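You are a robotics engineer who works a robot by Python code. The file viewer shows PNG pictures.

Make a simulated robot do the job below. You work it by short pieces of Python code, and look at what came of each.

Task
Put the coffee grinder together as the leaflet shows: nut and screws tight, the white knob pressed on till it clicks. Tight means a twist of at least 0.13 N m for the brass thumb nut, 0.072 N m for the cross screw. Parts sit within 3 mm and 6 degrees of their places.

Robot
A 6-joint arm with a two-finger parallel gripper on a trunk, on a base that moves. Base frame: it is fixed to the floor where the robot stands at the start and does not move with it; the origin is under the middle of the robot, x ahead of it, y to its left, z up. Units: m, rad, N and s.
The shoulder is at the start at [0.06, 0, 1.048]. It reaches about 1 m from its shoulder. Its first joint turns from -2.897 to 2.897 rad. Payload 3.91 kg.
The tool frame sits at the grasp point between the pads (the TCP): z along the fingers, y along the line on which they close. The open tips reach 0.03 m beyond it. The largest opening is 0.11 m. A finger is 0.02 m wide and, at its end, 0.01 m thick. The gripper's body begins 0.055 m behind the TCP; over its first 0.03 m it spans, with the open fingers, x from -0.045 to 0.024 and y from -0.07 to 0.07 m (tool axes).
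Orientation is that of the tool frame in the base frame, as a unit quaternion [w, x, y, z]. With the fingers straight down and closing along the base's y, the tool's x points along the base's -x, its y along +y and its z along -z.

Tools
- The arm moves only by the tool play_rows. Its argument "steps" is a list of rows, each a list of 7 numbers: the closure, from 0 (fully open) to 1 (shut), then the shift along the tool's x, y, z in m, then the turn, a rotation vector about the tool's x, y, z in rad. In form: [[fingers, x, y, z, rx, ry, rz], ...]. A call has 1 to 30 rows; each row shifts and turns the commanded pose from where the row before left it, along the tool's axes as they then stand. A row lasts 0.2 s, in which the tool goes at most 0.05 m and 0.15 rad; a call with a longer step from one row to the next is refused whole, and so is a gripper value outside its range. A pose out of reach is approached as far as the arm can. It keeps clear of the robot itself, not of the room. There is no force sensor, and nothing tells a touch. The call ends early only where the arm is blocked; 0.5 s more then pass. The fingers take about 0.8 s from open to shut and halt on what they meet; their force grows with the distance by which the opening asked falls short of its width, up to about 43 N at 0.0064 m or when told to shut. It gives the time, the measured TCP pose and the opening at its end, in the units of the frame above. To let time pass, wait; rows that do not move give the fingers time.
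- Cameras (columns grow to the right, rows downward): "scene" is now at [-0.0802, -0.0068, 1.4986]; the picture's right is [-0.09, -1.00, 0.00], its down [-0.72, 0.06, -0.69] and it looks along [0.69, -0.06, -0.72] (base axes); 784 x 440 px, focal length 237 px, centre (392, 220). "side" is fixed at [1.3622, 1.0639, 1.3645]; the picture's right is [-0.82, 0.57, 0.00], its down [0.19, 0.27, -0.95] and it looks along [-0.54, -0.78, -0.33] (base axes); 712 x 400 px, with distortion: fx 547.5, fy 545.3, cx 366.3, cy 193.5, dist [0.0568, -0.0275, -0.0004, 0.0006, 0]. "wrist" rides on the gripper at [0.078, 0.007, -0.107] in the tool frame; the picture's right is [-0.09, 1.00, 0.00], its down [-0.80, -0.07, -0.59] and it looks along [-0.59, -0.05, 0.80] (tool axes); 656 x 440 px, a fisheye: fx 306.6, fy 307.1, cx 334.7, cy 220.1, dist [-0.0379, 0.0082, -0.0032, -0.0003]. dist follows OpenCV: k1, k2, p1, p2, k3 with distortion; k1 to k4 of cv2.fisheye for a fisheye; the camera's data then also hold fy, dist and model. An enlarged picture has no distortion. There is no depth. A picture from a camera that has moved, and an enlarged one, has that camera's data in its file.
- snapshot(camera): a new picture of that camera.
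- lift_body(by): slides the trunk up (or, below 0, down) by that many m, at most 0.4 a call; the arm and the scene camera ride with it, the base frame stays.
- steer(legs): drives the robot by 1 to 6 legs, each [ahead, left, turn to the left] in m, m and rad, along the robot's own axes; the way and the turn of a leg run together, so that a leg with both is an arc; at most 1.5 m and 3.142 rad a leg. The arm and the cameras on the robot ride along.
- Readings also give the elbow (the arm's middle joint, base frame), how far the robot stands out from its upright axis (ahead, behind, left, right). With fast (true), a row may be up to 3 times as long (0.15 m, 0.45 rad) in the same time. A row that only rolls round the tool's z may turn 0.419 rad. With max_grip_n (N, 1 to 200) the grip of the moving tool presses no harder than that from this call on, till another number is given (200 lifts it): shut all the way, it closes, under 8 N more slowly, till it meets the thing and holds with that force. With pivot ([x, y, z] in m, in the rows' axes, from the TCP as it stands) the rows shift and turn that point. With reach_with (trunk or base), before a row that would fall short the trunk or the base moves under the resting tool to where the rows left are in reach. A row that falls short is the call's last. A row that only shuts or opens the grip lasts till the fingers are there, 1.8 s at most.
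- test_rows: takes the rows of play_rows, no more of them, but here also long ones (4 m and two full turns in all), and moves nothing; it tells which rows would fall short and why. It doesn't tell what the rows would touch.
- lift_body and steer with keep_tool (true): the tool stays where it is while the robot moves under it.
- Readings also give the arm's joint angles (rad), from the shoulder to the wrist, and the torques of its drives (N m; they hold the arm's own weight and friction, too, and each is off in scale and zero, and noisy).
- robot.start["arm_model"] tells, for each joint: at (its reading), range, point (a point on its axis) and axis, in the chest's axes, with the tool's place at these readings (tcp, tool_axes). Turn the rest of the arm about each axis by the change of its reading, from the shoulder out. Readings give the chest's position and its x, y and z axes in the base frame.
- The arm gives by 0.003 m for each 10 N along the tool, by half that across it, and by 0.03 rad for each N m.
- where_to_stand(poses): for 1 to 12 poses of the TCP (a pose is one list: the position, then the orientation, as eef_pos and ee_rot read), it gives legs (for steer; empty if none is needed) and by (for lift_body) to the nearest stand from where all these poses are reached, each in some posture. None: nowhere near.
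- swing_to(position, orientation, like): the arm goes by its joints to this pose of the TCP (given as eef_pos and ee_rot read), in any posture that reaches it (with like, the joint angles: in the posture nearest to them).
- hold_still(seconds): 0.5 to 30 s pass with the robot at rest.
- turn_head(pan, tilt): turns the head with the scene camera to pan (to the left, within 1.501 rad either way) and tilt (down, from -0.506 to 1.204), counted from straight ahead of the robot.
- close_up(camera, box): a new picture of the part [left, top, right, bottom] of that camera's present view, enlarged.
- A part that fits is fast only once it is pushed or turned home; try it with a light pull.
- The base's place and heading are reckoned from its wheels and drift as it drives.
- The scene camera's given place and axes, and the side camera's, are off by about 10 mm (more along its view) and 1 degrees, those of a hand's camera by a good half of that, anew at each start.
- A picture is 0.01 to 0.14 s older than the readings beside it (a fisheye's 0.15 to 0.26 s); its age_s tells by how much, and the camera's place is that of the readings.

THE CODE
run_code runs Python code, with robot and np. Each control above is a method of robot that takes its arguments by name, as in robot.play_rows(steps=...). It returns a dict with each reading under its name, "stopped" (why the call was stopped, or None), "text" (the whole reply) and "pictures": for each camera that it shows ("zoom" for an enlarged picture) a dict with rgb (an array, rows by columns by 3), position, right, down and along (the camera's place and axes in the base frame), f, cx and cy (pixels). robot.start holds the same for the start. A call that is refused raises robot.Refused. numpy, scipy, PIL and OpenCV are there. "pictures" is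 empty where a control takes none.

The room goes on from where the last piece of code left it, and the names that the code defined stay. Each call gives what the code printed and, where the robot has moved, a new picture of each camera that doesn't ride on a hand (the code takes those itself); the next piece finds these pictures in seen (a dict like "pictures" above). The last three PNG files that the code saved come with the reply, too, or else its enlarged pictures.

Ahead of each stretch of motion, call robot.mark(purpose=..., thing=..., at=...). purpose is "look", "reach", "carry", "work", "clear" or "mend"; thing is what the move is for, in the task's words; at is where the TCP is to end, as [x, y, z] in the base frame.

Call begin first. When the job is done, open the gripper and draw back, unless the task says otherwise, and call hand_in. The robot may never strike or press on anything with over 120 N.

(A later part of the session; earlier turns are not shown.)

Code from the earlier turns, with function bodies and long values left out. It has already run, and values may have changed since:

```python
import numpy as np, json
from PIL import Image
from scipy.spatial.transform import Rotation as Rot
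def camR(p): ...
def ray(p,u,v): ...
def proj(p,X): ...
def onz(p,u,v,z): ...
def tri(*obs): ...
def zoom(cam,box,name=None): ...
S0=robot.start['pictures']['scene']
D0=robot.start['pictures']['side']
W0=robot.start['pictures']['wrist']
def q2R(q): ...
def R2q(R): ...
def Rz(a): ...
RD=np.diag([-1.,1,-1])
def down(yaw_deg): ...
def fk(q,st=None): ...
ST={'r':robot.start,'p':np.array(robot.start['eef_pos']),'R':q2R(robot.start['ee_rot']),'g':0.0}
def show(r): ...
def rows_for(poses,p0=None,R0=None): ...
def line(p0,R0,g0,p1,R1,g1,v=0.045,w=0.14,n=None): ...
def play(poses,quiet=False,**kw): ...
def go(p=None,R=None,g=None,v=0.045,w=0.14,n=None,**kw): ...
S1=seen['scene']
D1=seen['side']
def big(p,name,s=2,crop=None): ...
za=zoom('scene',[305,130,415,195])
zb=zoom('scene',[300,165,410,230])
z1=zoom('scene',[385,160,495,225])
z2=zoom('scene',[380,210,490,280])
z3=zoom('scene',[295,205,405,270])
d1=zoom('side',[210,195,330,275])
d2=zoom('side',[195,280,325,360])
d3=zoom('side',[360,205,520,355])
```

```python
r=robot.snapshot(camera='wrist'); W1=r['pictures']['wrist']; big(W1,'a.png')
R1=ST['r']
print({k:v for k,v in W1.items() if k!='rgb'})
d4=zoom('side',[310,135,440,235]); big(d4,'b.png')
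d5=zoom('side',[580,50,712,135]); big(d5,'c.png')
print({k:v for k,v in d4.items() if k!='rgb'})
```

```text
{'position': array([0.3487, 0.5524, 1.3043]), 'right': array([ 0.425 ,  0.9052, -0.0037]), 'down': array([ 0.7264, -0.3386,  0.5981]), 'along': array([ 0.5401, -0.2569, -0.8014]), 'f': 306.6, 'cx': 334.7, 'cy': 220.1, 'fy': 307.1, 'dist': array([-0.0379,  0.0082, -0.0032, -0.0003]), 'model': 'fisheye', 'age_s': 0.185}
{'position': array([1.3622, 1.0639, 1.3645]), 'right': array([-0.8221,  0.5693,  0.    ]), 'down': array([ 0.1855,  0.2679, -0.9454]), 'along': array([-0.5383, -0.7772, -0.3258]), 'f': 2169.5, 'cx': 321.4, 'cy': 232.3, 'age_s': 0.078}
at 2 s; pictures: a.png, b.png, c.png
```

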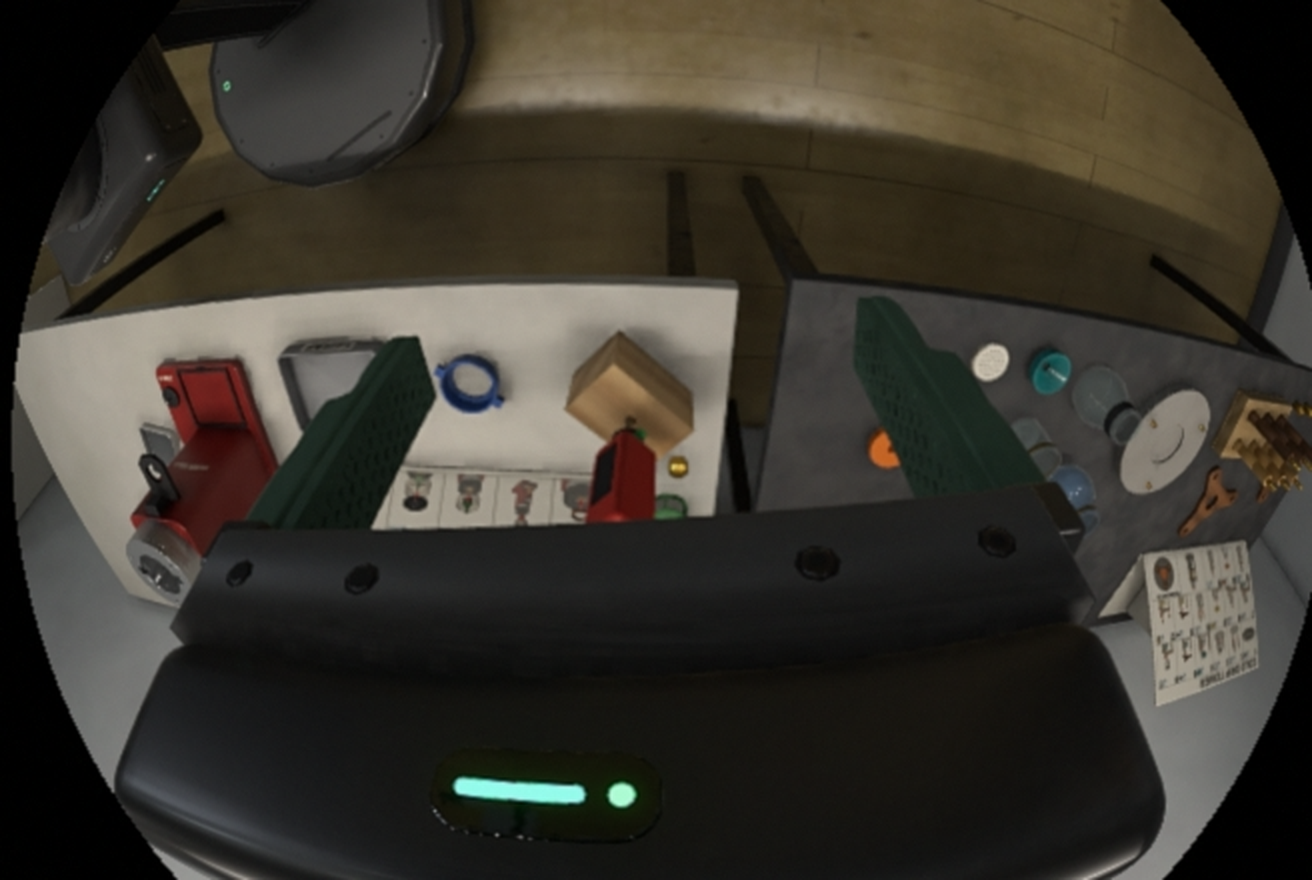

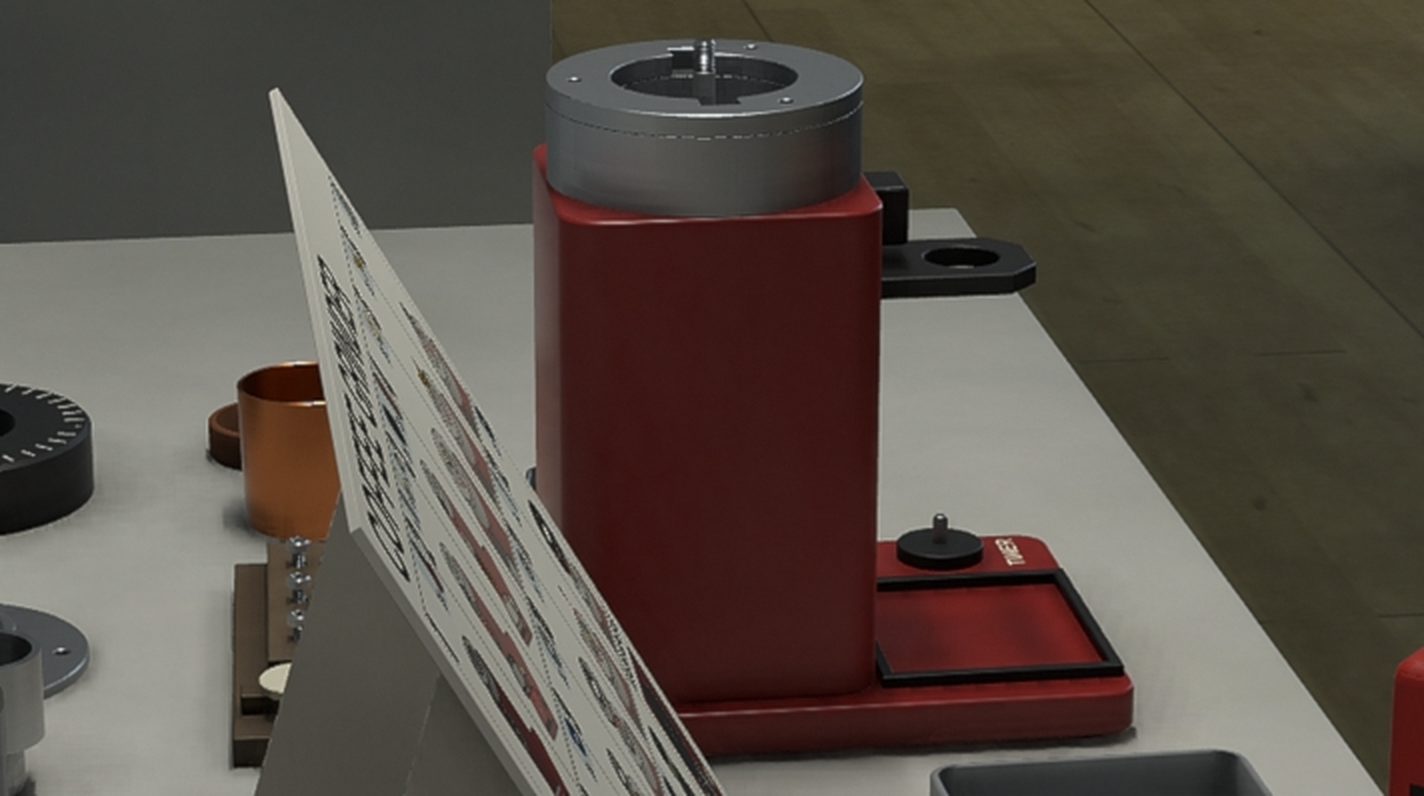

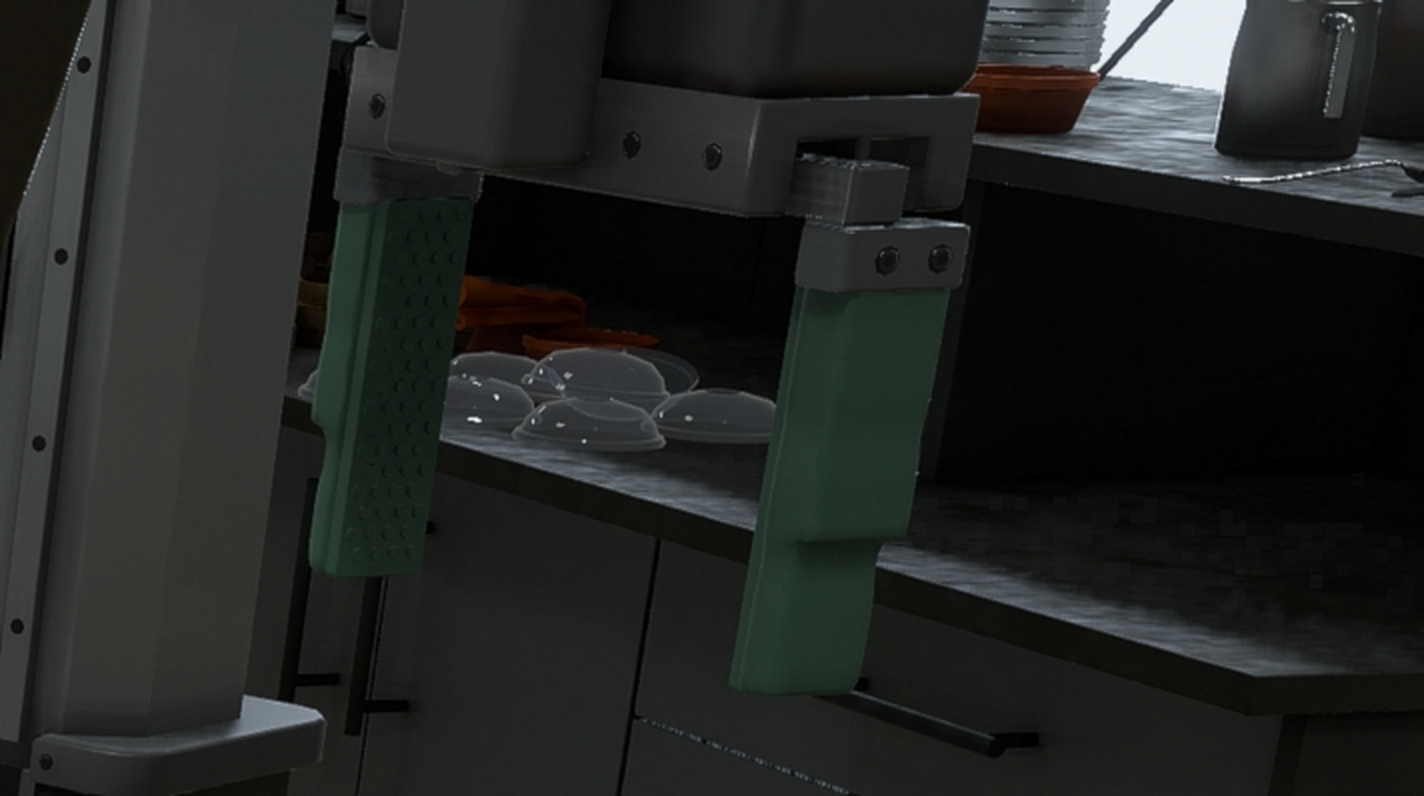

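```python
w1=zoom('wrist',[270,130,400,265]); big(w1,'a.png')
print({k:v for k,v in w1.items() if k!='rgb'})
w2=zoom('wrist',[55,165,160,305]); big(w2,'b.png')
print({k:v for k,v in w2.items() if k!='rgb'})
w3=zoom('wrist',[170,130,470,270]); big(w3,'c.png')
print({k:v for k,v in w3.items() if k!='rgb'})
```

```text
{'position': array([0.3487, 0.5524, 1.3043]), 'right': array([ 0.425 ,  0.9052, -0.0037]), 'down': array([ 0.7264, -0.3386,  0.5981]), 'along': array([ 0.5401, -0.2569, -0.8014]), 'f': 1429.7, 'cx': 326.5, 'cy': 441.2, 'age_s': 0.185}
{'position': array([0.3487, 0.5524, 1.3043]), 'right': array([ 0.425 ,  0.9052, -0.0037]), 'down': array([ 0.7264, -0.3386,  0.5981]), 'along': array([ 0.5401, -0.2569, -0.8014]), 'f': 829.1, 'cx': 1195.5, 'cy': 260.8, 'age_s': 0.185}
{'position': array([0.3487, 0.5524, 1.3043]), 'right': array([ 0.425 ,  0.9052, -0.0037]), 'down': array([ 0.7264, -0.3386,  0.5981]), 'along': array([ 0.5401, -0.2569, -0.8014]), 'f': 585.0, 'cx': 366.8, 'cy': 374.1, 'age_s': 0.185}
at 2 s; pictures: a.png, b.png, c.png
```

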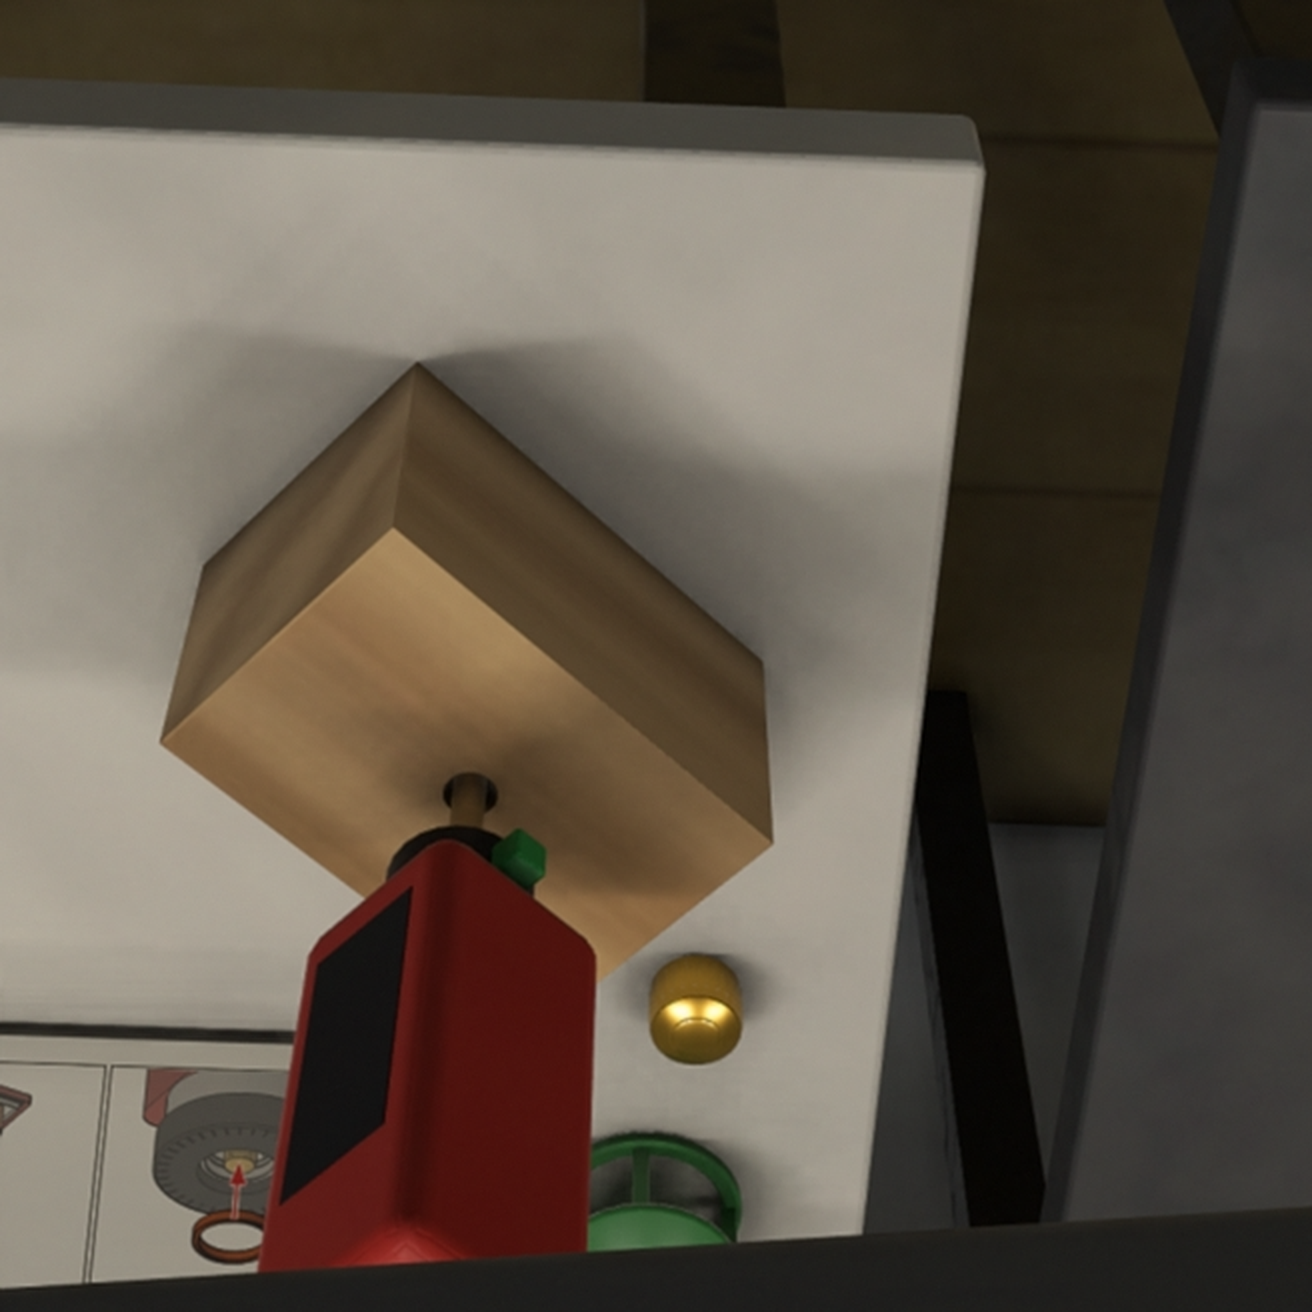

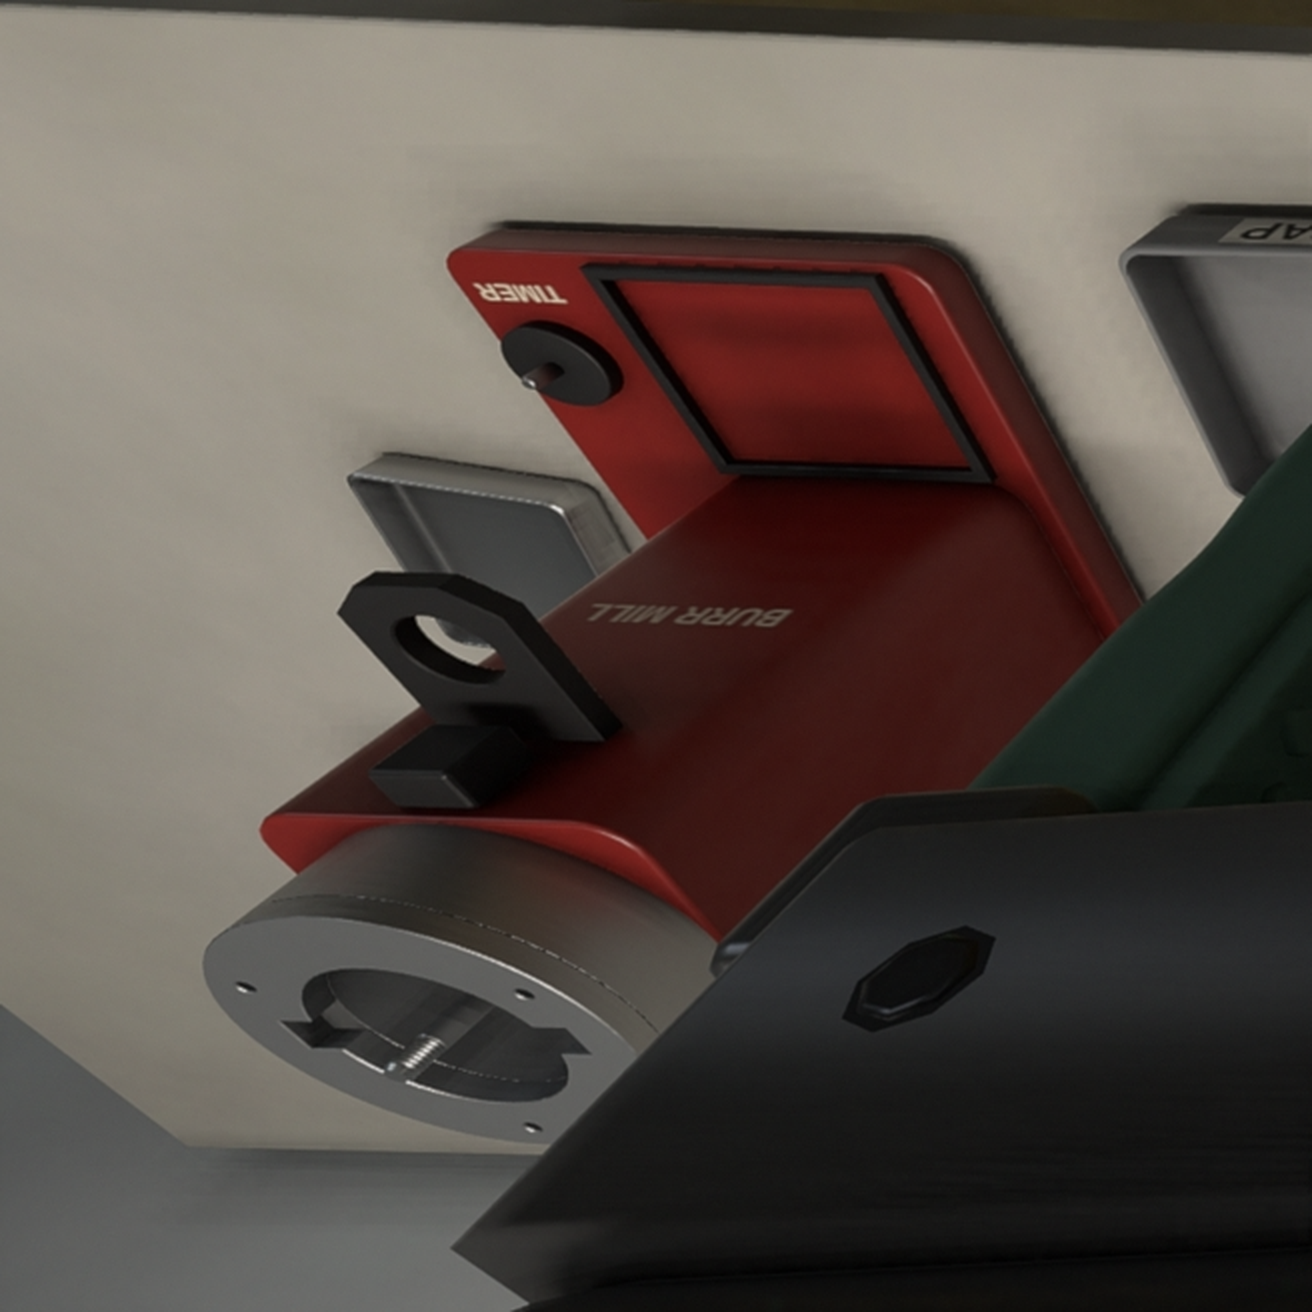

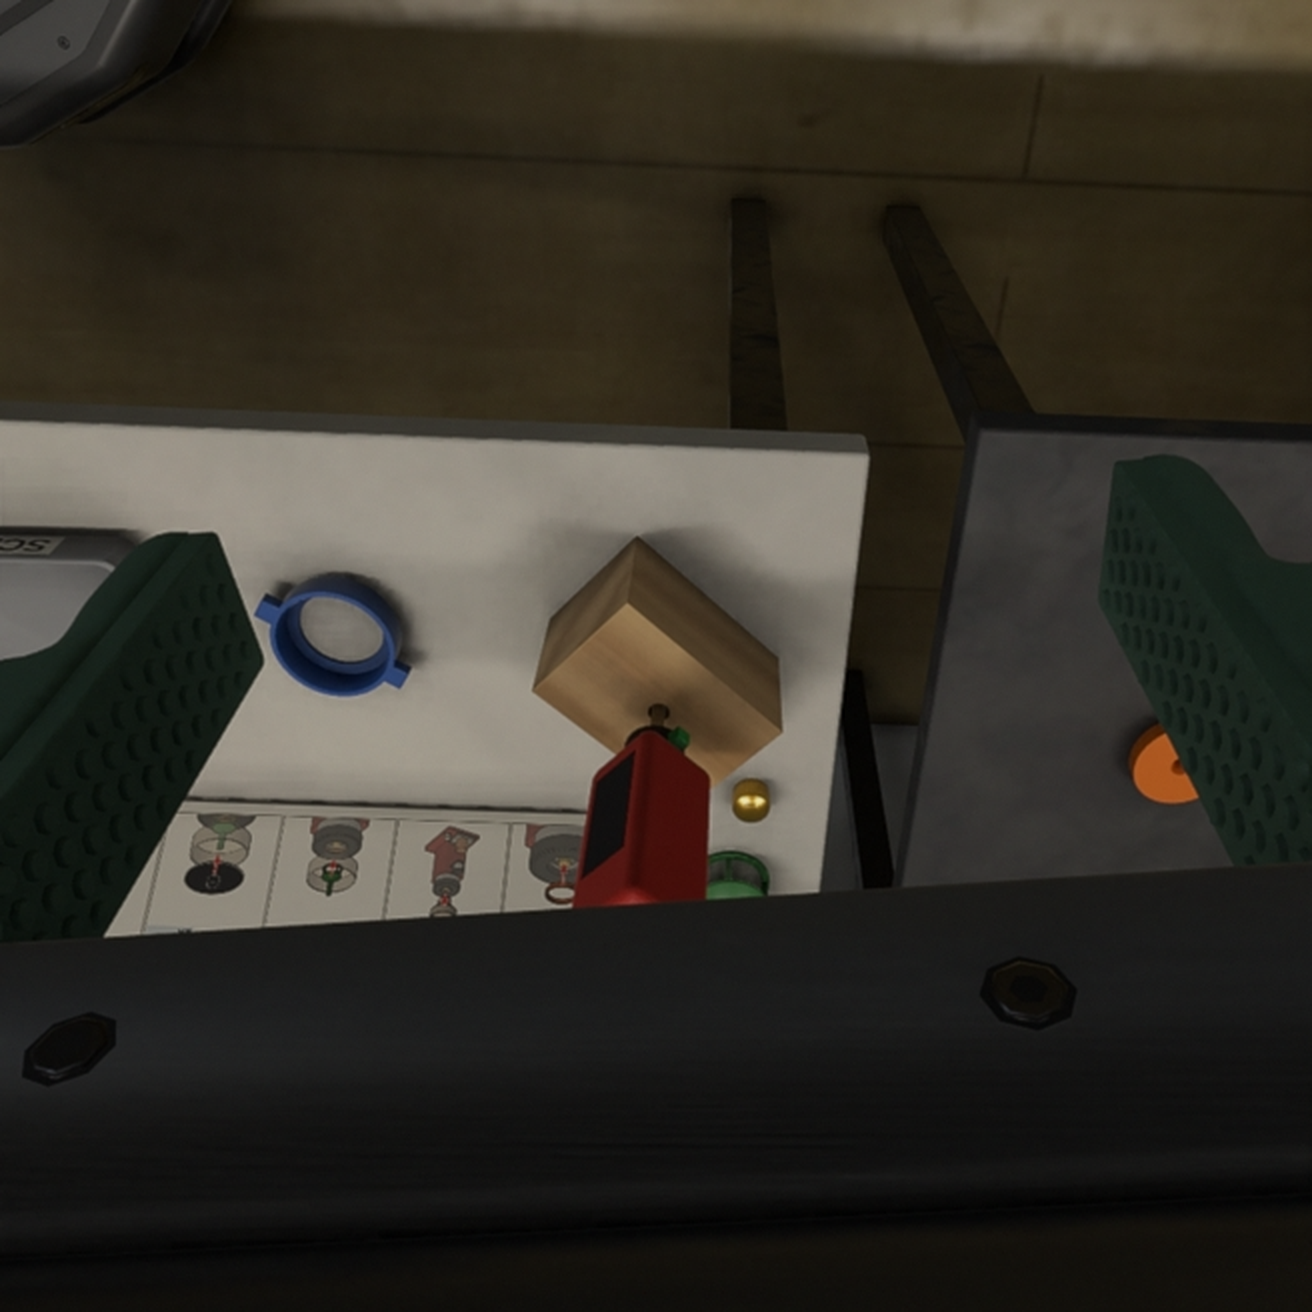

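```python
from scipy.optimize import least_squares
# nominal wrist mount (tool<-cam) from start data
RC0=RD.T@camR(W0).T; PC0=RD.T@(np.array(W0['position'])-np.array(robot.start['eef_pos']))
print(RC0,PC0)
def tag(p,cam,stand=0):
    p['cam']=cam;p['stand']=stand;return p
for p in (za,zb,z1,z2,z3,S0,S1): tag(p,'scene')
for p in (d1,d2,d3,d4,d5,D0,D1): tag(p,'side')
for p in (w1,w2,w3,W0,W1): tag(p,'wrist')
CAL={'scene':np.zeros(6),'side':np.zeros(6),'wrist':np.zeros(6)}
def corr(p,cal=None):
    c=(cal or CAL)[p['cam']]; R=camR(p).T; U,_,Vt=np.linalg.svd(R);R=U@Vt
    R2=R@Rot.from_rotvec(c[3:]).as_matrix(); q={k:v for k,v in p.items()}
    q['position']=np.array(p['position'])+R@c[:3]; q['right'],q['down'],q['along']=R2.T
    return q
def toolpose(p):
    R=camR(p).T; U,_,Vt=np.linalg.svd(R);R=U@Vt@RC0.T
    return np.array(p['position'])-R@PC0,R
print(toolpose(W1)[0],R1['eef_pos'])
OBS=[]
def ob(p,**kw):
    for k,uv in kw.items(): OBS.append((p,k,uv[0]/2,uv[1]/2))
ob(z1,hB=(653,319),hL=(403,446),hR=(732,537),shaft=(600,390),knob=(942,217),cone=(796,189),rburr=(586,165),ph1=(883,434),ph2=(1108,507),ph3=(928,592),sc2=(881,723),sc1=(1009,765))
ob(d4,hB=(573,79),hL=(786,100),hR=(751,47),shaft=(704,42),post=(940,516),brk=(961,257),fNL=(1123,667),fNR=(1062,570),lfTR=(275,90),lfTL=(353,528),tNR=(958,208),ph3=(62,651),sc1=(298,545),sc2=(298,580))
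ob(d1,knob=(299,258),cone=(322,307),rburr=(310,445),ph1=(688,270),ph3=(935,218),sc1=(1232,84),sc2=(1232,128))
ob(z2,post=(767,638),brk=(529,210),fFL=(379,391),fFR=(699,497),fNR=(602,738),fNL=(258,620),sc2=(936,45),sc1=(1056,83))
ob(za,lfTL=(168,2),lfTR=(1459,296))
ob(w2,hR=(245,988),hL=(524,994),hB=(533,1128),post=(528,383),brk=(448,648),fNR=(581,268),fNL=(874,277),shaft=(396,1072))
ob(w1,bN=(393,527),bL=(773,843),bR=(161,741),bN0=(417,362),bL0=(763,662),bR0=(203,568),bhole=(470,793),tNL=(984,166),nut=(696,1025))
ob(d3,bN=(1021,424),bL=(905,541),bF=(728,485),bN0=(1008,587),bL0=(893,710),bF0=(721,648),bhole=(878,455),tNL=(1245,747),nut=(629,672),lfBL=(541,606),stop=(430,510))
ob(zb,lfBL=(153,467),stop=(50,143))
KN=[] # known points: (pic, X, u, v, sigma)
tp,tR=toolpose(W1)
for uv,X in [((217,534),(.01,-.055,.03)),((263,662),(-.01,-.055,.03)),((1116,464),(.01,.055,.03)),((1100,603),(-.01,.055,.03))]: KN.append((w3,tp+tR@np.array(X),uv[0]/2,uv[1]/2,0.0004))
for uv,X in [((330,576),(-.01,-.055,.03)),((420,573),(.01,-.055,.03)),((730,687),(-.01,.055,.03))]: KN.append((d5,tp+tR@np.array(X),uv[0]/2,uv[1]/2,0.001))
def perp(p,X,u,v):
    c=camR(p)@(X-p['position']); o,d=ray(p,u,v); d=camR(p)@d
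    return (c-d*(c@d))
def ba(OBS,KN,flat,verbose=True):
    names=sorted({o[1] for o in OBS}); names=[n for n in names if sum(o[1]==n for o in OBS)>1]
    X0=[tri(*[(corr(p),u,v) for p,k,u,v in OBS if k==n])[0] for n in names]
    x0=np.concatenate([CAL['scene'],CAL['side'],CAL['wrist'],np.ravel(X0)])
    def f(x,det=False):
        cal={'scene':x[:6],'side':x[6:12],'wrist':x[12:18]}; P=dict(zip(names,x[18:].reshape(-1,3))); cc={}
        res=[x[:3]/.008,x[3:6]/.012,x[6:9]/.008,x[9:12]/.012,x[12:15]/.004,x[15:18]/.008]
        for p,k,u,v in OBS:
            if k not in P: continue
            q=cc.get(id(p)) or cc.setdefault(id(p),corr(p,cal)); e=perp(q,P[k],u,v); res.append(e/.0006)
            if det and np.linalg.norm(e)>.0008: print(p['cam'],k,(e*1000).round(1))
        for p,X,u,v,s in KN:
            q=cc.get(id(p)) or cc.setdefault(id(p),corr(p,cal)); e=perp(q,X,u,v); res.append(e/s)
            if det: print('known',p['cam'],(e*1000).round(1))
        for g in flat: 
            z=np.array([P[k][2] for k in g]); res.append((z-z.mean())/.0004)
        return np.concatenate(res)
    s=least_squares(f,x0,loss='soft_l1',x_scale=.001); x=s.x; f(x,verbose)
    return {'scene':x[:6],'side':x[6:12],'wrist':x[12:18]},dict(zip(names,x[18:].reshape(-1,3)))
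CAL,PT=ba(OBS,KN,[['hB','hL','hR'],['tNL','bN0','bL0'],['bN','bL','bhole'],['lfTL','lfTR'],['fNL','fNR'],['ph1','ph3']])
print(CAL)
for k,v in PT.items(): print(k,v)
```

```text
[[-0.0865 -0.8013 -0.5921]
 [ 0.9962 -0.0692 -0.0519]
 [ 0.0005 -0.5943  0.8043]] [ 0.0764  0.0069 -0.1049]
[0.4183 0.519  1.1998] [0.4178, 0.5193, 1.2002]
wrist nut [-0.4  0.9 -0. ]
known wrist [-0.1 -0.2 -0.1]
known wrist [0.5 0.8 0.3]
known wrist [-0.1 -0.6 -0.1]
known wrist [-0.2  0.3  0.1]
known side [ 1.1  0.2 -0.4]
known side [ 0.4 -0.1 -0.2]
known side [-0.5  0.1  0.2]
{'scene': array([ 0.0018,  0.0055,  0.0082, -0.0143, -0.0105, -0.0093]), 'side': array([-0.0001, -0.0012,  0.0119,  0.0008, -0.0007,  0.0012]), 'wrist': array([0.0078, 0.0041, 0.0061, 0.0003, 0.0029, 0.001 ])}
bL [0.6782 0.4334 0.8296]
bL0 [0.6782 0.4333 0.7602]
bN [0.5806 0.3979 0.8296]
bN0 [0.5808 0.3981 0.7599]
bhole [0.6412 0.3832 0.8295]
brk [ 0.4083 -0.1141  0.9247]
cone [ 0.8643 -0.3168  0.7833]
fNL [ 0.385  -0.0448  0.7839]
fNR [ 0.3394 -0.1344  0.7841]
hB [ 0.5329 -0.1781  0.995 ]
hL [ 0.4899 -0.111   0.995 ]
hR [ 0.4534 -0.1817  0.995 ]
knob [ 0.8511 -0.3687  0.7779]
lfBL [0.7427 0.313  0.7647]
lfTL [0.8765 0.2443 1.0236]
lfTR [ 0.6826 -0.1266  1.0236]
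nut [0.7565 0.3805 0.7766]
ph1 [ 0.7494 -0.3258  0.7645]
ph3 [ 0.6701 -0.3223  0.7645]
post [ 0.3606 -0.1823  0.7963]
rburr [ 0.8962 -0.2458  0.7748]
sc1 [ 0.569  -0.3182  0.7875]
sc2 [ 0.5891 -0.2836  0.7877]
shaft [ 0.4918 -0.1567  1.0071]
stop [0.8166 0.3393 0.8432]
tNL [0.5913 0.5197 0.7598]
at 2 s; pictures: none, as the robot has not moved
```

```python
TY=np.radians(-27.5); RT=Rz(TY); ZT=0.760
def T(X): return RT.T@np.array(X,float)     # base -> table axes
def B(U): return RT@np.array(U,float)
for k,v in PT.items(): print(k,T(v))
def fitc(pts,c0=None,z=None,r=None):
    # pts: list of (pic,[(x,y)...2x coords]) on one horizontal circle
    rays=[ray(corr(p),x/2,y/2) for p,l in pts for x,y in l]
    def f(x):
        zz=x[2] if z is None else z; rr=x[3] if r is None else r
        return [ (np.linalg.norm((o+d*(zz-o[2])/d[2])[:2]-x[:2])-rr) for o,d in rays]
    zz=z if z is not None else c0[2]
    Q=np.array([o+d*(zz-o[2])/d[2] for o,d in rays]); m=Q.mean(0)
    s=least_squares(f,[m[0],m[1],zz,np.linalg.norm(Q-m,axis=1).mean()],x_scale=.001)
    x=s.x; return np.array([x[0],x[1],x[2] if z is None else z]),(x[3] if r is None else r),np.abs(s.fun).max()
def pc(name,*a,**k):
    c,r,e=fitc(*a,**k); print(name,'base',c,'table',T(c),'dia %.4f'%(2*r),'e %.4f'%e); return c,r
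def pz(name,p,x,y,z):
    X=onz(corr(p),x/2,y/2,z); print(name,X,T(X)); return X
def ht(p,x,y,xy):
    o,d=ray(corr(p),x/2,y/2); t=(np.array(xy[:2])-o[:2])@d[:2]/(d[:2]@d[:2]); return o+t*d
pc('orange',[(d2,[(273,210),(549,185),(440,124),(380,260),(320,152),(500,233)])],z=.767)
pc('lid',[(d2,[(192,545),(830,470),(580,330),(420,676),(300,400),(720,612)])],z=.770)
pc('cap',[(d2,[(994,580),(1210,560),(1115,506),(1090,626)])],z=.778)
pc('hopper foot',[(d1,[(541,738),(735,725),(635,781),(570,768),(710,760)])],z=.76)
pc('spout foot',[(d1,[(850,395),(892,380),(875,392)])],z=.76,r=.012)
pz('sweeper',d1,778,482,.770)
pc('blue',[(z3,[(279,310),(502,275),(410,210),(370,375),(315,240),(470,340)]),(w3,[(270,630),(340,696),(397,650),(325,590)]),(d3,[(675,362),(823,358),(748,327),(750,395)])],c0=[0,0,.78])
pc('cup',[(z2,[(1313,112),(1500,148),(1385,65),(1425,193),(1340,165)]),(d4,[(238,385),(300,363),(300,403)])],c0=[0,0,.82])
pc('plate',[(z1,[(1141,530),(1000,629),(950,404),(880,600),(1080,445)]),(d1,[(595,246),(970,215),(790,156),(750,293)])],c0=[0,0,.764])
pc('top',[(z1,[(360,420),(835,455),(580,285),(610,596),(440,540),(760,340)]),(d4,[(546,80),(863,77),(705,39),(705,116)])],c0=[0,0,.995])
pc('bore',[(z1,[(457,432),(738,440),(590,343),(605,526)]),(d4,[(611,76),(798,76),(660,93)])],c0=[0,0,.995])
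pz('dial',S1,2*500,2*206,.785); pz('tray',z2,1180,505,.775); pz('brown',S1,2*504,2*233,.775)
pz('washer',d4,292,679,.785)
for uv in [(627,378),(595,209)]: pz('corner',S1,uv[0]*2,uv[1]*2,.76)
pz('leaflet foot',d3,36,650,.762);pz('leaflet foot',d3,12,193,.762)
print('driver top',ht(d3,900,62,PT['bhole']))
```

```text
bL [0.4015 0.6976 0.8296]
bL0 [0.4015 0.6975 0.7602]
bN [0.3312 0.621  0.8296]
bN0 [0.3314 0.6213 0.7599]
bhole [0.3919 0.6359 0.8295]
brk [0.4149 0.0874 0.9247]
cone [0.9129 0.1181 0.7833]
fNL [0.3622 0.138  0.7839]
fNR [0.3631 0.0375 0.7841]
hB [0.555  0.0881 0.995 ]
hL [0.4858 0.1278 0.995 ]
hR [0.4861 0.0482 0.995 ]
knob [0.9252 0.066  0.7779]
lfBL [0.5143 0.6206 0.7647]
lfTL [0.6646 0.6214 1.0236]
lfTR [0.6639 0.2029 1.0236]
nut [0.4954 0.6868 0.7766]
ph1 [0.8152 0.057  0.7645]
ph3 [0.7432 0.0235 0.7645]
post [0.404  0.0049 0.7963]
rburr [0.9084 0.1958 0.7748]
sc1 [ 0.6516 -0.0195  0.7875]
sc2 [0.6534 0.0205 0.7877]
shaft [0.5086 0.0881 1.0071]
stop [0.5676 0.678  0.8432]
tNL [0.2845 0.734  0.7598]
orange base [1.0062 0.0365 0.767 ] table [0.8757 0.4969 0.767 ] dia 0.0581 e 0.0002
lid base [1.0353 0.1645 0.77  ] table [0.8424 0.6239 0.77  ] dia 0.1210 e 0.0007
cap base [0.9585 0.2616 0.778 ] table [0.7294 0.6746 0.778 ] dia 0.0398 e 0.0003
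hopper foot base [ 0.8841 -0.0659  0.76  ] table [0.8147 0.3498 0.76  ] dia 0.0464 e 0.0013
spout foot base [ 0.7421 -0.2357  0.76  ] table [0.7671 0.1336 0.76  ] dia 0.0240 e 0.0005
sweeper [ 0.7997 -0.1625  0.77  ] [0.7844 0.2251 0.77  ]
blue base [0.5611 0.2301 0.7799] table [0.3915 0.4632 0.7799] dia 0.0648 e 0.0007
cup base [ 0.513  -0.4056  0.8196] table [ 0.6423 -0.1229  0.8196] dia 0.0543 e 0.0009
plate base [ 0.7081 -0.3464  0.7638] table [0.788  0.0197 0.7638] dia 0.1125 e 0.0013
top base [ 0.4917 -0.1572  0.9947] table [0.5088 0.0876 0.9947] dia 0.1113 e 0.0013
bore base [ 0.491  -0.1572  0.9957] table [0.5081 0.0873 0.9957] dia 0.0659 e 0.0004
dial [ 0.6197 -0.5206  0.785 ] [ 0.7901 -0.1756  0.785 ]
tray [ 0.4106 -0.3165  0.775 ] [ 0.5103 -0.0912  0.775 ]
brown [ 0.4804 -0.4858  0.775 ] [ 0.6504 -0.2091  0.775 ]
washer [ 0.6387 -0.2034  0.785 ] [0.6604 0.1145 0.785 ]
corner [-0.0053 -0.6235  0.76  ] [ 0.2832 -0.5555  0.76  ]
corner [ 0.5966 -0.9467  0.76  ] [ 0.9663 -0.5643  0.76  ]
leaflet foot [0.9127 0.226  0.762 ] [0.7052 0.6219 0.762 ]
leaflet foot [ 0.718  -0.1448  0.762 ] [0.7037 0.2031 0.762 ]
driver top [0.6423 0.382  0.9856]
at 2 s; pictures: none, as the robot has not moved
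```

```python
e1=tag(zoom('side',[420,90,640,400]),'side'); big(e1,'a.png',2)
e2=tag(zoom('scene',[480,230,784,440]),'scene'); big(e2,'b.png',1.5)
e3=tag(zoom('wrist',[20,0,260,160]),'wrist'); big(e3,'c.png',1.5)
pz('legfoot L',w3,748,200,0); pz('legfoot other table',w3,902,208,0)
pz('wall base?',w1,1040,825,0.0);pz('wall base?',w1,1040,825,0.08)
```

```text
legfoot L [0.6064 0.4555 0.    ] [0.3276 0.6841 0.    ]
legfoot other table [0.6808 0.5964 0.    ] [0.3285 0.8433 0.    ]
wall base? [1.2927 0.3569 0.    ] [0.9818 0.9135 0.    ]
wall base? [1.2353 0.3692 0.08  ] [0.9252 0.8978 0.08  ]
at 2 s; pictures: a.png, b.png, c.png
```

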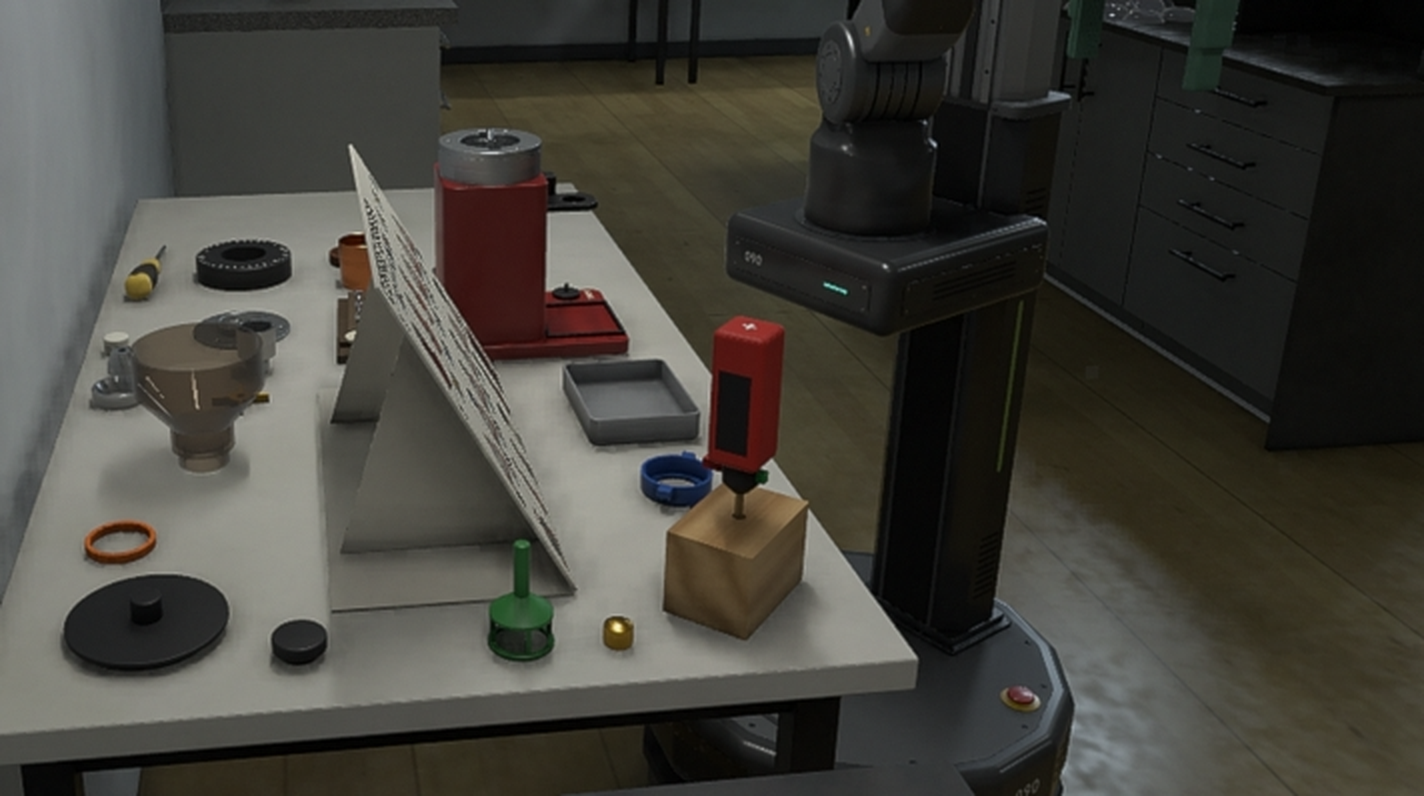

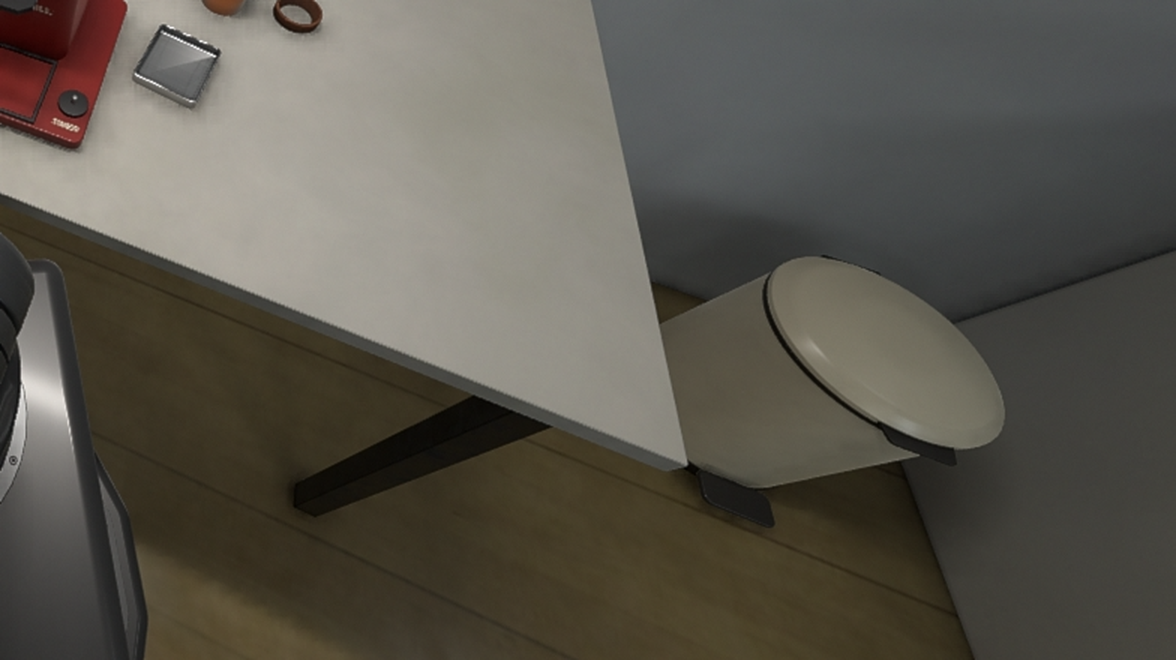

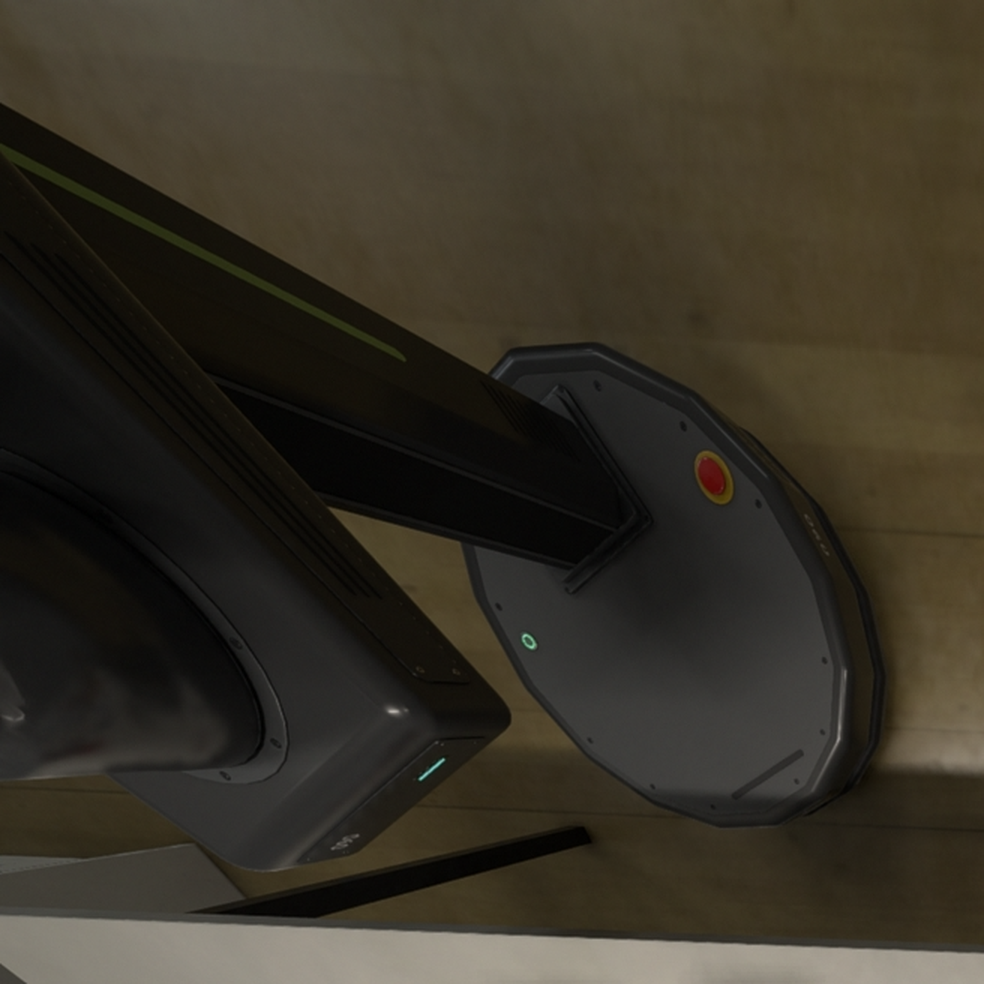

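```python
print('shelf top',tri((corr(e1),885/2,268/2),(corr(e3),395/1.5,712/1.5)))
print('shelf bot',tri((corr(e1),885/2,336/2),(corr(e3),510/1.5,718/1.5)))
print('wall',T(onz(corr(e2),680/1.5,290/1.5,0)),'leg',T(onz(corr(e2),300/1.5,500/1.5,0)))
print('far edge',T(onz(corr(z1),345/2,58/2,.76)),T(onz(corr(z1),1380/2,310/2,.76)),T(onz(corr(d1),20/2,790/2,.76)))
def mkst(sh_uv,zc,head=TY):
    s=B([sh_uv[0],sh_uv[1],zc]); c=s-Rz(head)@np.array([.06,0,0])
    return {'chest axes':Rz(head).T,'chest position':c}
def ik(p,R,st,q0=None):
    C=np.array(st['chest axes']).T; l=C.T@(p-np.array(st['chest position']))-[.06,0,0]; a=-np.arctan2(l[1],l[0])
    Rl=C.T@R; yaw=np.arctan2(-Rl[0,1],Rl[1,1])
    q=np.array([a,.7,0,1.3,0,1.1,(-yaw-a+np.pi)%(2*np.pi)-np.pi]) if q0 is None else np.array(q0)
    idx=[0,1,3,4,5,6]
    def f(x):
        qq=q.copy();qq[idx]=x; pp,RR,_=fk(qq,st); return np.r_[pp-p,.2*Rot.from_matrix(RR@R.T).as_rotvec()]
    s=least_squares(f,q[idx]); q[idx]=s.x; return q,np.abs(s.fun).max()
def segd(a,b,c,d,n=40):
    P=a+(b-a)*np.linspace(0,1,n)[:,None]; e=d-c; t=np.clip((P-c)@e/(e@e),0,1); return np.linalg.norm(P-c-t[:,None]*e,axis=1).min()
LF=[B([.664,.203,1.024]),B([.664,.621,1.024]),B([.514,.621,.764]),B([.514,.203,.764])]
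def tilt(yaw,deg,dirdeg=None):
    # tool pointing down at table yaw; its top leans by deg toward table direction dirdeg (default: toward the camera side)
    R=down(yaw-27.5); d=np.radians((yaw+180 if dirdeg is None else dirdeg)-27.5)
    return Rot.from_rotvec(np.radians(deg)*np.array([-np.sin(d),np.cos(d),0])).as_matrix()@R
def clear(U,R,st):
    q,e=ik(B(U),R,st); p,RR,pts=fk(q,st)
    w=pts[5]; fa=w+(pts[4]-w)*1.35
    df=min(segd(fa,w,LF[i],LF[(i+1)%4]) for i in range(4)); dh=min(segd(w,p-RR[:,2]*.06,LF[i],LF[(i+1)%4]) for i in range(4))
    return 'e%.3f q4 %.2f fore %.3f hand %.3f'%(e,q[3],df,dh)
items=dict(spout=((.767,.134,.83),tilt(0,0)),knob=((.925,.066,.793),tilt(0,0)),cap=((.729,.675,.793),tilt(0,20,90)),washer=((.66,.115,.81),tilt(0,0)),sweep=((.784,.225,.792),tilt(0,0)),cone=((.913,.118,.793),tilt(0,0)),rburr=((.908,.196,.793),tilt(0,0)),dial=((.79,-.176,.795),tilt(0,0)),nut=((.495,.687,.795),tilt(0,0)),orange=((.876,.497,.792),tilt(0,0)),lid=((.842,.624,.80),tilt(0,0)),stop=((.568,.678,.85),tilt(0,0)))
for sh in [(.21,.05),(.21,.2),(.21,.3),(.21,.38)]:
    st=mkst(sh,1.115); print(sh)
    for k,(U,R) in items.items(): print('  ',k,clear(U,R,st))
```

```text
shelf top (array([0.1531, 0.1144, 0.8582]), [0.0002, 0.0002])
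shelf bot (array([0.1618, 0.1272, 0.7863]), [0.003, 0.003])
wall [ 0.9849 -1.1493  0.    ] leg [ 0.3398 -0.5038  0.    ]
far edge [0.9582 0.3101 0.76  ] [ 0.9589 -0.09    0.76  ] [0.9599 0.3598 0.76  ]
(0.21, 0.05)
   spout e0.000 q4 1.32 fore 0.106 hand 0.124
   knob e0.000 q4 0.62 fore 0.140 hand 0.296
   cap e0.035 q4 -0.22 fore 0.020 hand 0.067
   washer e0.000 q4 1.66 fore 0.087 hand 0.088
   sweep e0.000 q4 1.16 fore 0.067 hand 0.123
   cone e0.000 q4 0.68 fore 0.119 hand 0.264
   rburr e0.000 q4 0.64 fore 0.093 hand 0.245
   dial e0.000 q4 1.07 fore 0.309 hand 0.400
   nut e0.000 q4 0.72 fore 0.150 hand 0.091
   orange e0.006 q4 -0.25 fore 0.024 hand 0.204
   lid e0.030 q4 -0.25 fore 0.018 hand 0.134
   stop e0.000 q4 0.62 fore 0.114 hand 0.063
(0.21, 0.2)
   spout e0.000 q4 1.33 fore 0.101 hand 0.124
   knob e0.000 q4 0.55 fore 0.107 hand 0.296
   cap e0.000 q4 0.37 fore 0.061 hand 0.145
   washer e0.000 q4 1.66 fore 0.083 hand 0.088
   sweep e0.000 q4 1.25 fore 0.075 hand 0.123
   cone e0.000 q4 0.67 fore 0.106 hand 0.264
   rburr e0.000 q4 0.72 fore 0.106 hand 0.245
   dial e0.000 q4 0.76 fore 0.246 hand 0.400
   nut e0.000 q4 1.29 fore 0.150 hand 0.091
   orange e0.000 q4 0.53 fore 0.067 hand 0.214
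   lid e0.000 q4 0.30 fore 0.038 hand 0.179
   stop e0.000 q4 1.20 fore 0.114 hand 0.063
(0.21, 0.3)
   spout e0.000 q4 1.25 fore 0.097 hand 0.124
   knob e0.000 q4 0.37 fore 0.076 hand 0.296
   cap e0.000 q4 0.82 fore 0.083 hand 0.145
   washer e0.000 q4 1.57 fore 0.080 hand 0.088
   sweep e0.000 q4 1.24 fore 0.077 hand 0.123
   cone e0.000 q4 0.56 fore 0.095 hand 0.264
   rburr e0.000 q4 0.68 fore 0.104 hand 0.245
   dial e0.000 q4 0.39 fore 0.181 hand 0.400
   nut e0.000 q4 1.57 fore 0.150 hand 0.091
   orange e0.000 q4 0.74 fore 0.088 hand 0.214
   lid e0.000 q4 0.66 fore 0.071 hand 0.179
   stop e0.000 q4 1.47 fore 0.114 hand 0.063
(0.21, 0.38)
   spout e0.000 q4 1.15 fore 0.092 hand 0.124
   knob e0.000 q4 0.06 fore 0.030 hand 0.296
   cap e0.000 q4 1.05 fore 0.099 hand 0.145
   washer e0.000 q4 1.45 fore 0.076 hand 0.088
   sweep e0.000 q4 1.18 fore 0.076 hand 0.123
   cone e0.000 q4 0.39 fore 0.075 hand 0.264
   rburr e0.000 q4 0.58 fore 0.096 hand 0.245
   dial e0.006 q4 -0.25 fore 0.113 hand 0.390
   nut e0.000 q4 1.76 fore 0.150 hand 0.091
   orange e0.000 q4 0.83 fore 0.099 hand 0.214
   lid e0.000 q4 0.83 fore 0.085 hand 0.179
   stop e0.000 q4 1.65 fore 0.114 hand 0.063
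at 2 s; pictures: none, as the robot has not moved
```

```python
def sync(r):
    ST['r']=r; ST['p']=np.array(r['eef_pos']); ST['R']=q2R(r['ee_rot'])
robot.mark(purpose='reach',thing='grinder parts (stand at the table)',at=B([.57,.84,1.27]).tolist())
r=robot.lift_body(by=0.067); print(r['stopped'],r['eef_pos'])
d=B([.15,.32,0])[:2]-np.array(r['robot x, y, heading'][:2]); th=TY
al=(Rz(-th/2)[:2,:2]@d)*(th/2)/np.sin(th/2); print(al)
r=robot.steer(legs=[[float(al[0]),float(al[1]),float(th)]]); sync(r); print(r['text'])
print(T(r['robot x, y, heading'][:2]+[0]),T(r['eef_pos']))
```

```text
None [0.4193, 0.5206, 1.266]
[0.2275 0.2788]
time_s: 6.1
eef_pos: [0.8935, 0.4841, 1.2668]
ee_rot: [-0.002, 0.404, 0.915, -0.002]
finger_gap: 0.1101
joint angles: [-1.068, 0.77, 0.0, 0.621, 0.002, 1.751, 1.419]
joint torques: [-0.36, -34.64, -0.51, -9.99, -1.12, 0.01, 0.0]
elbow: [0.5528, 0.3346, 1.4573]
trunk travel left (down, up): [-0.53, 0.01]
robot x, y, heading: [0.2815, 0.2191, -0.477]
stands out: [0.469, 0.28, 0.6, 0.28]
chest position: [0.282, 0.2189, 1.1144]
chest axes: [[0.8869, -0.4619, -0.0007], [0.4619, 0.8869, -0.002], [0.0016, 0.0014, 1.0]]
head pan, tilt: [-0.086, 0.81]
[0.1485 0.3243 0.    ] [0.569  0.842  1.2668]
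at 6 s; pictures: scene, side
```

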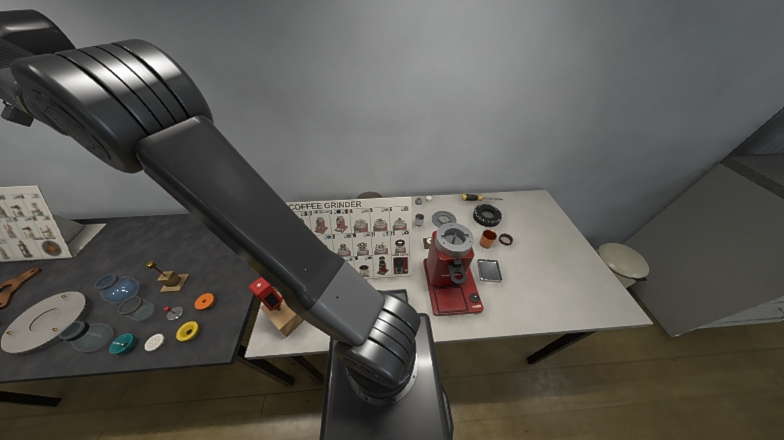

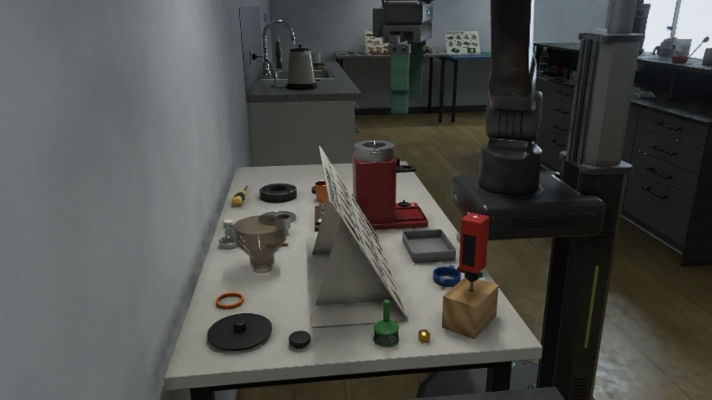

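```python
S2=tag(seen['scene'],'scene',1);D2=tag(seen['side'],'side')
def Z(cam,box): return tag(zoom(cam,box),cam,1)
s1=Z('scene',[400,188,520,256]); big(s1,'a.png')
s2=Z('scene',[400,250,520,318]); big(s2,'b.png')
r=robot.snapshot(camera='wrist'); W2=tag(r['pictures']['wrist'],'wrist',1); big(W2,'c.png',1.5)
print(s1['position'],s1['f'])
```

```text
[0.2096 0.249  1.5656] 1532.8
at 6 s; pictures: a.png, b.png, c.png
```

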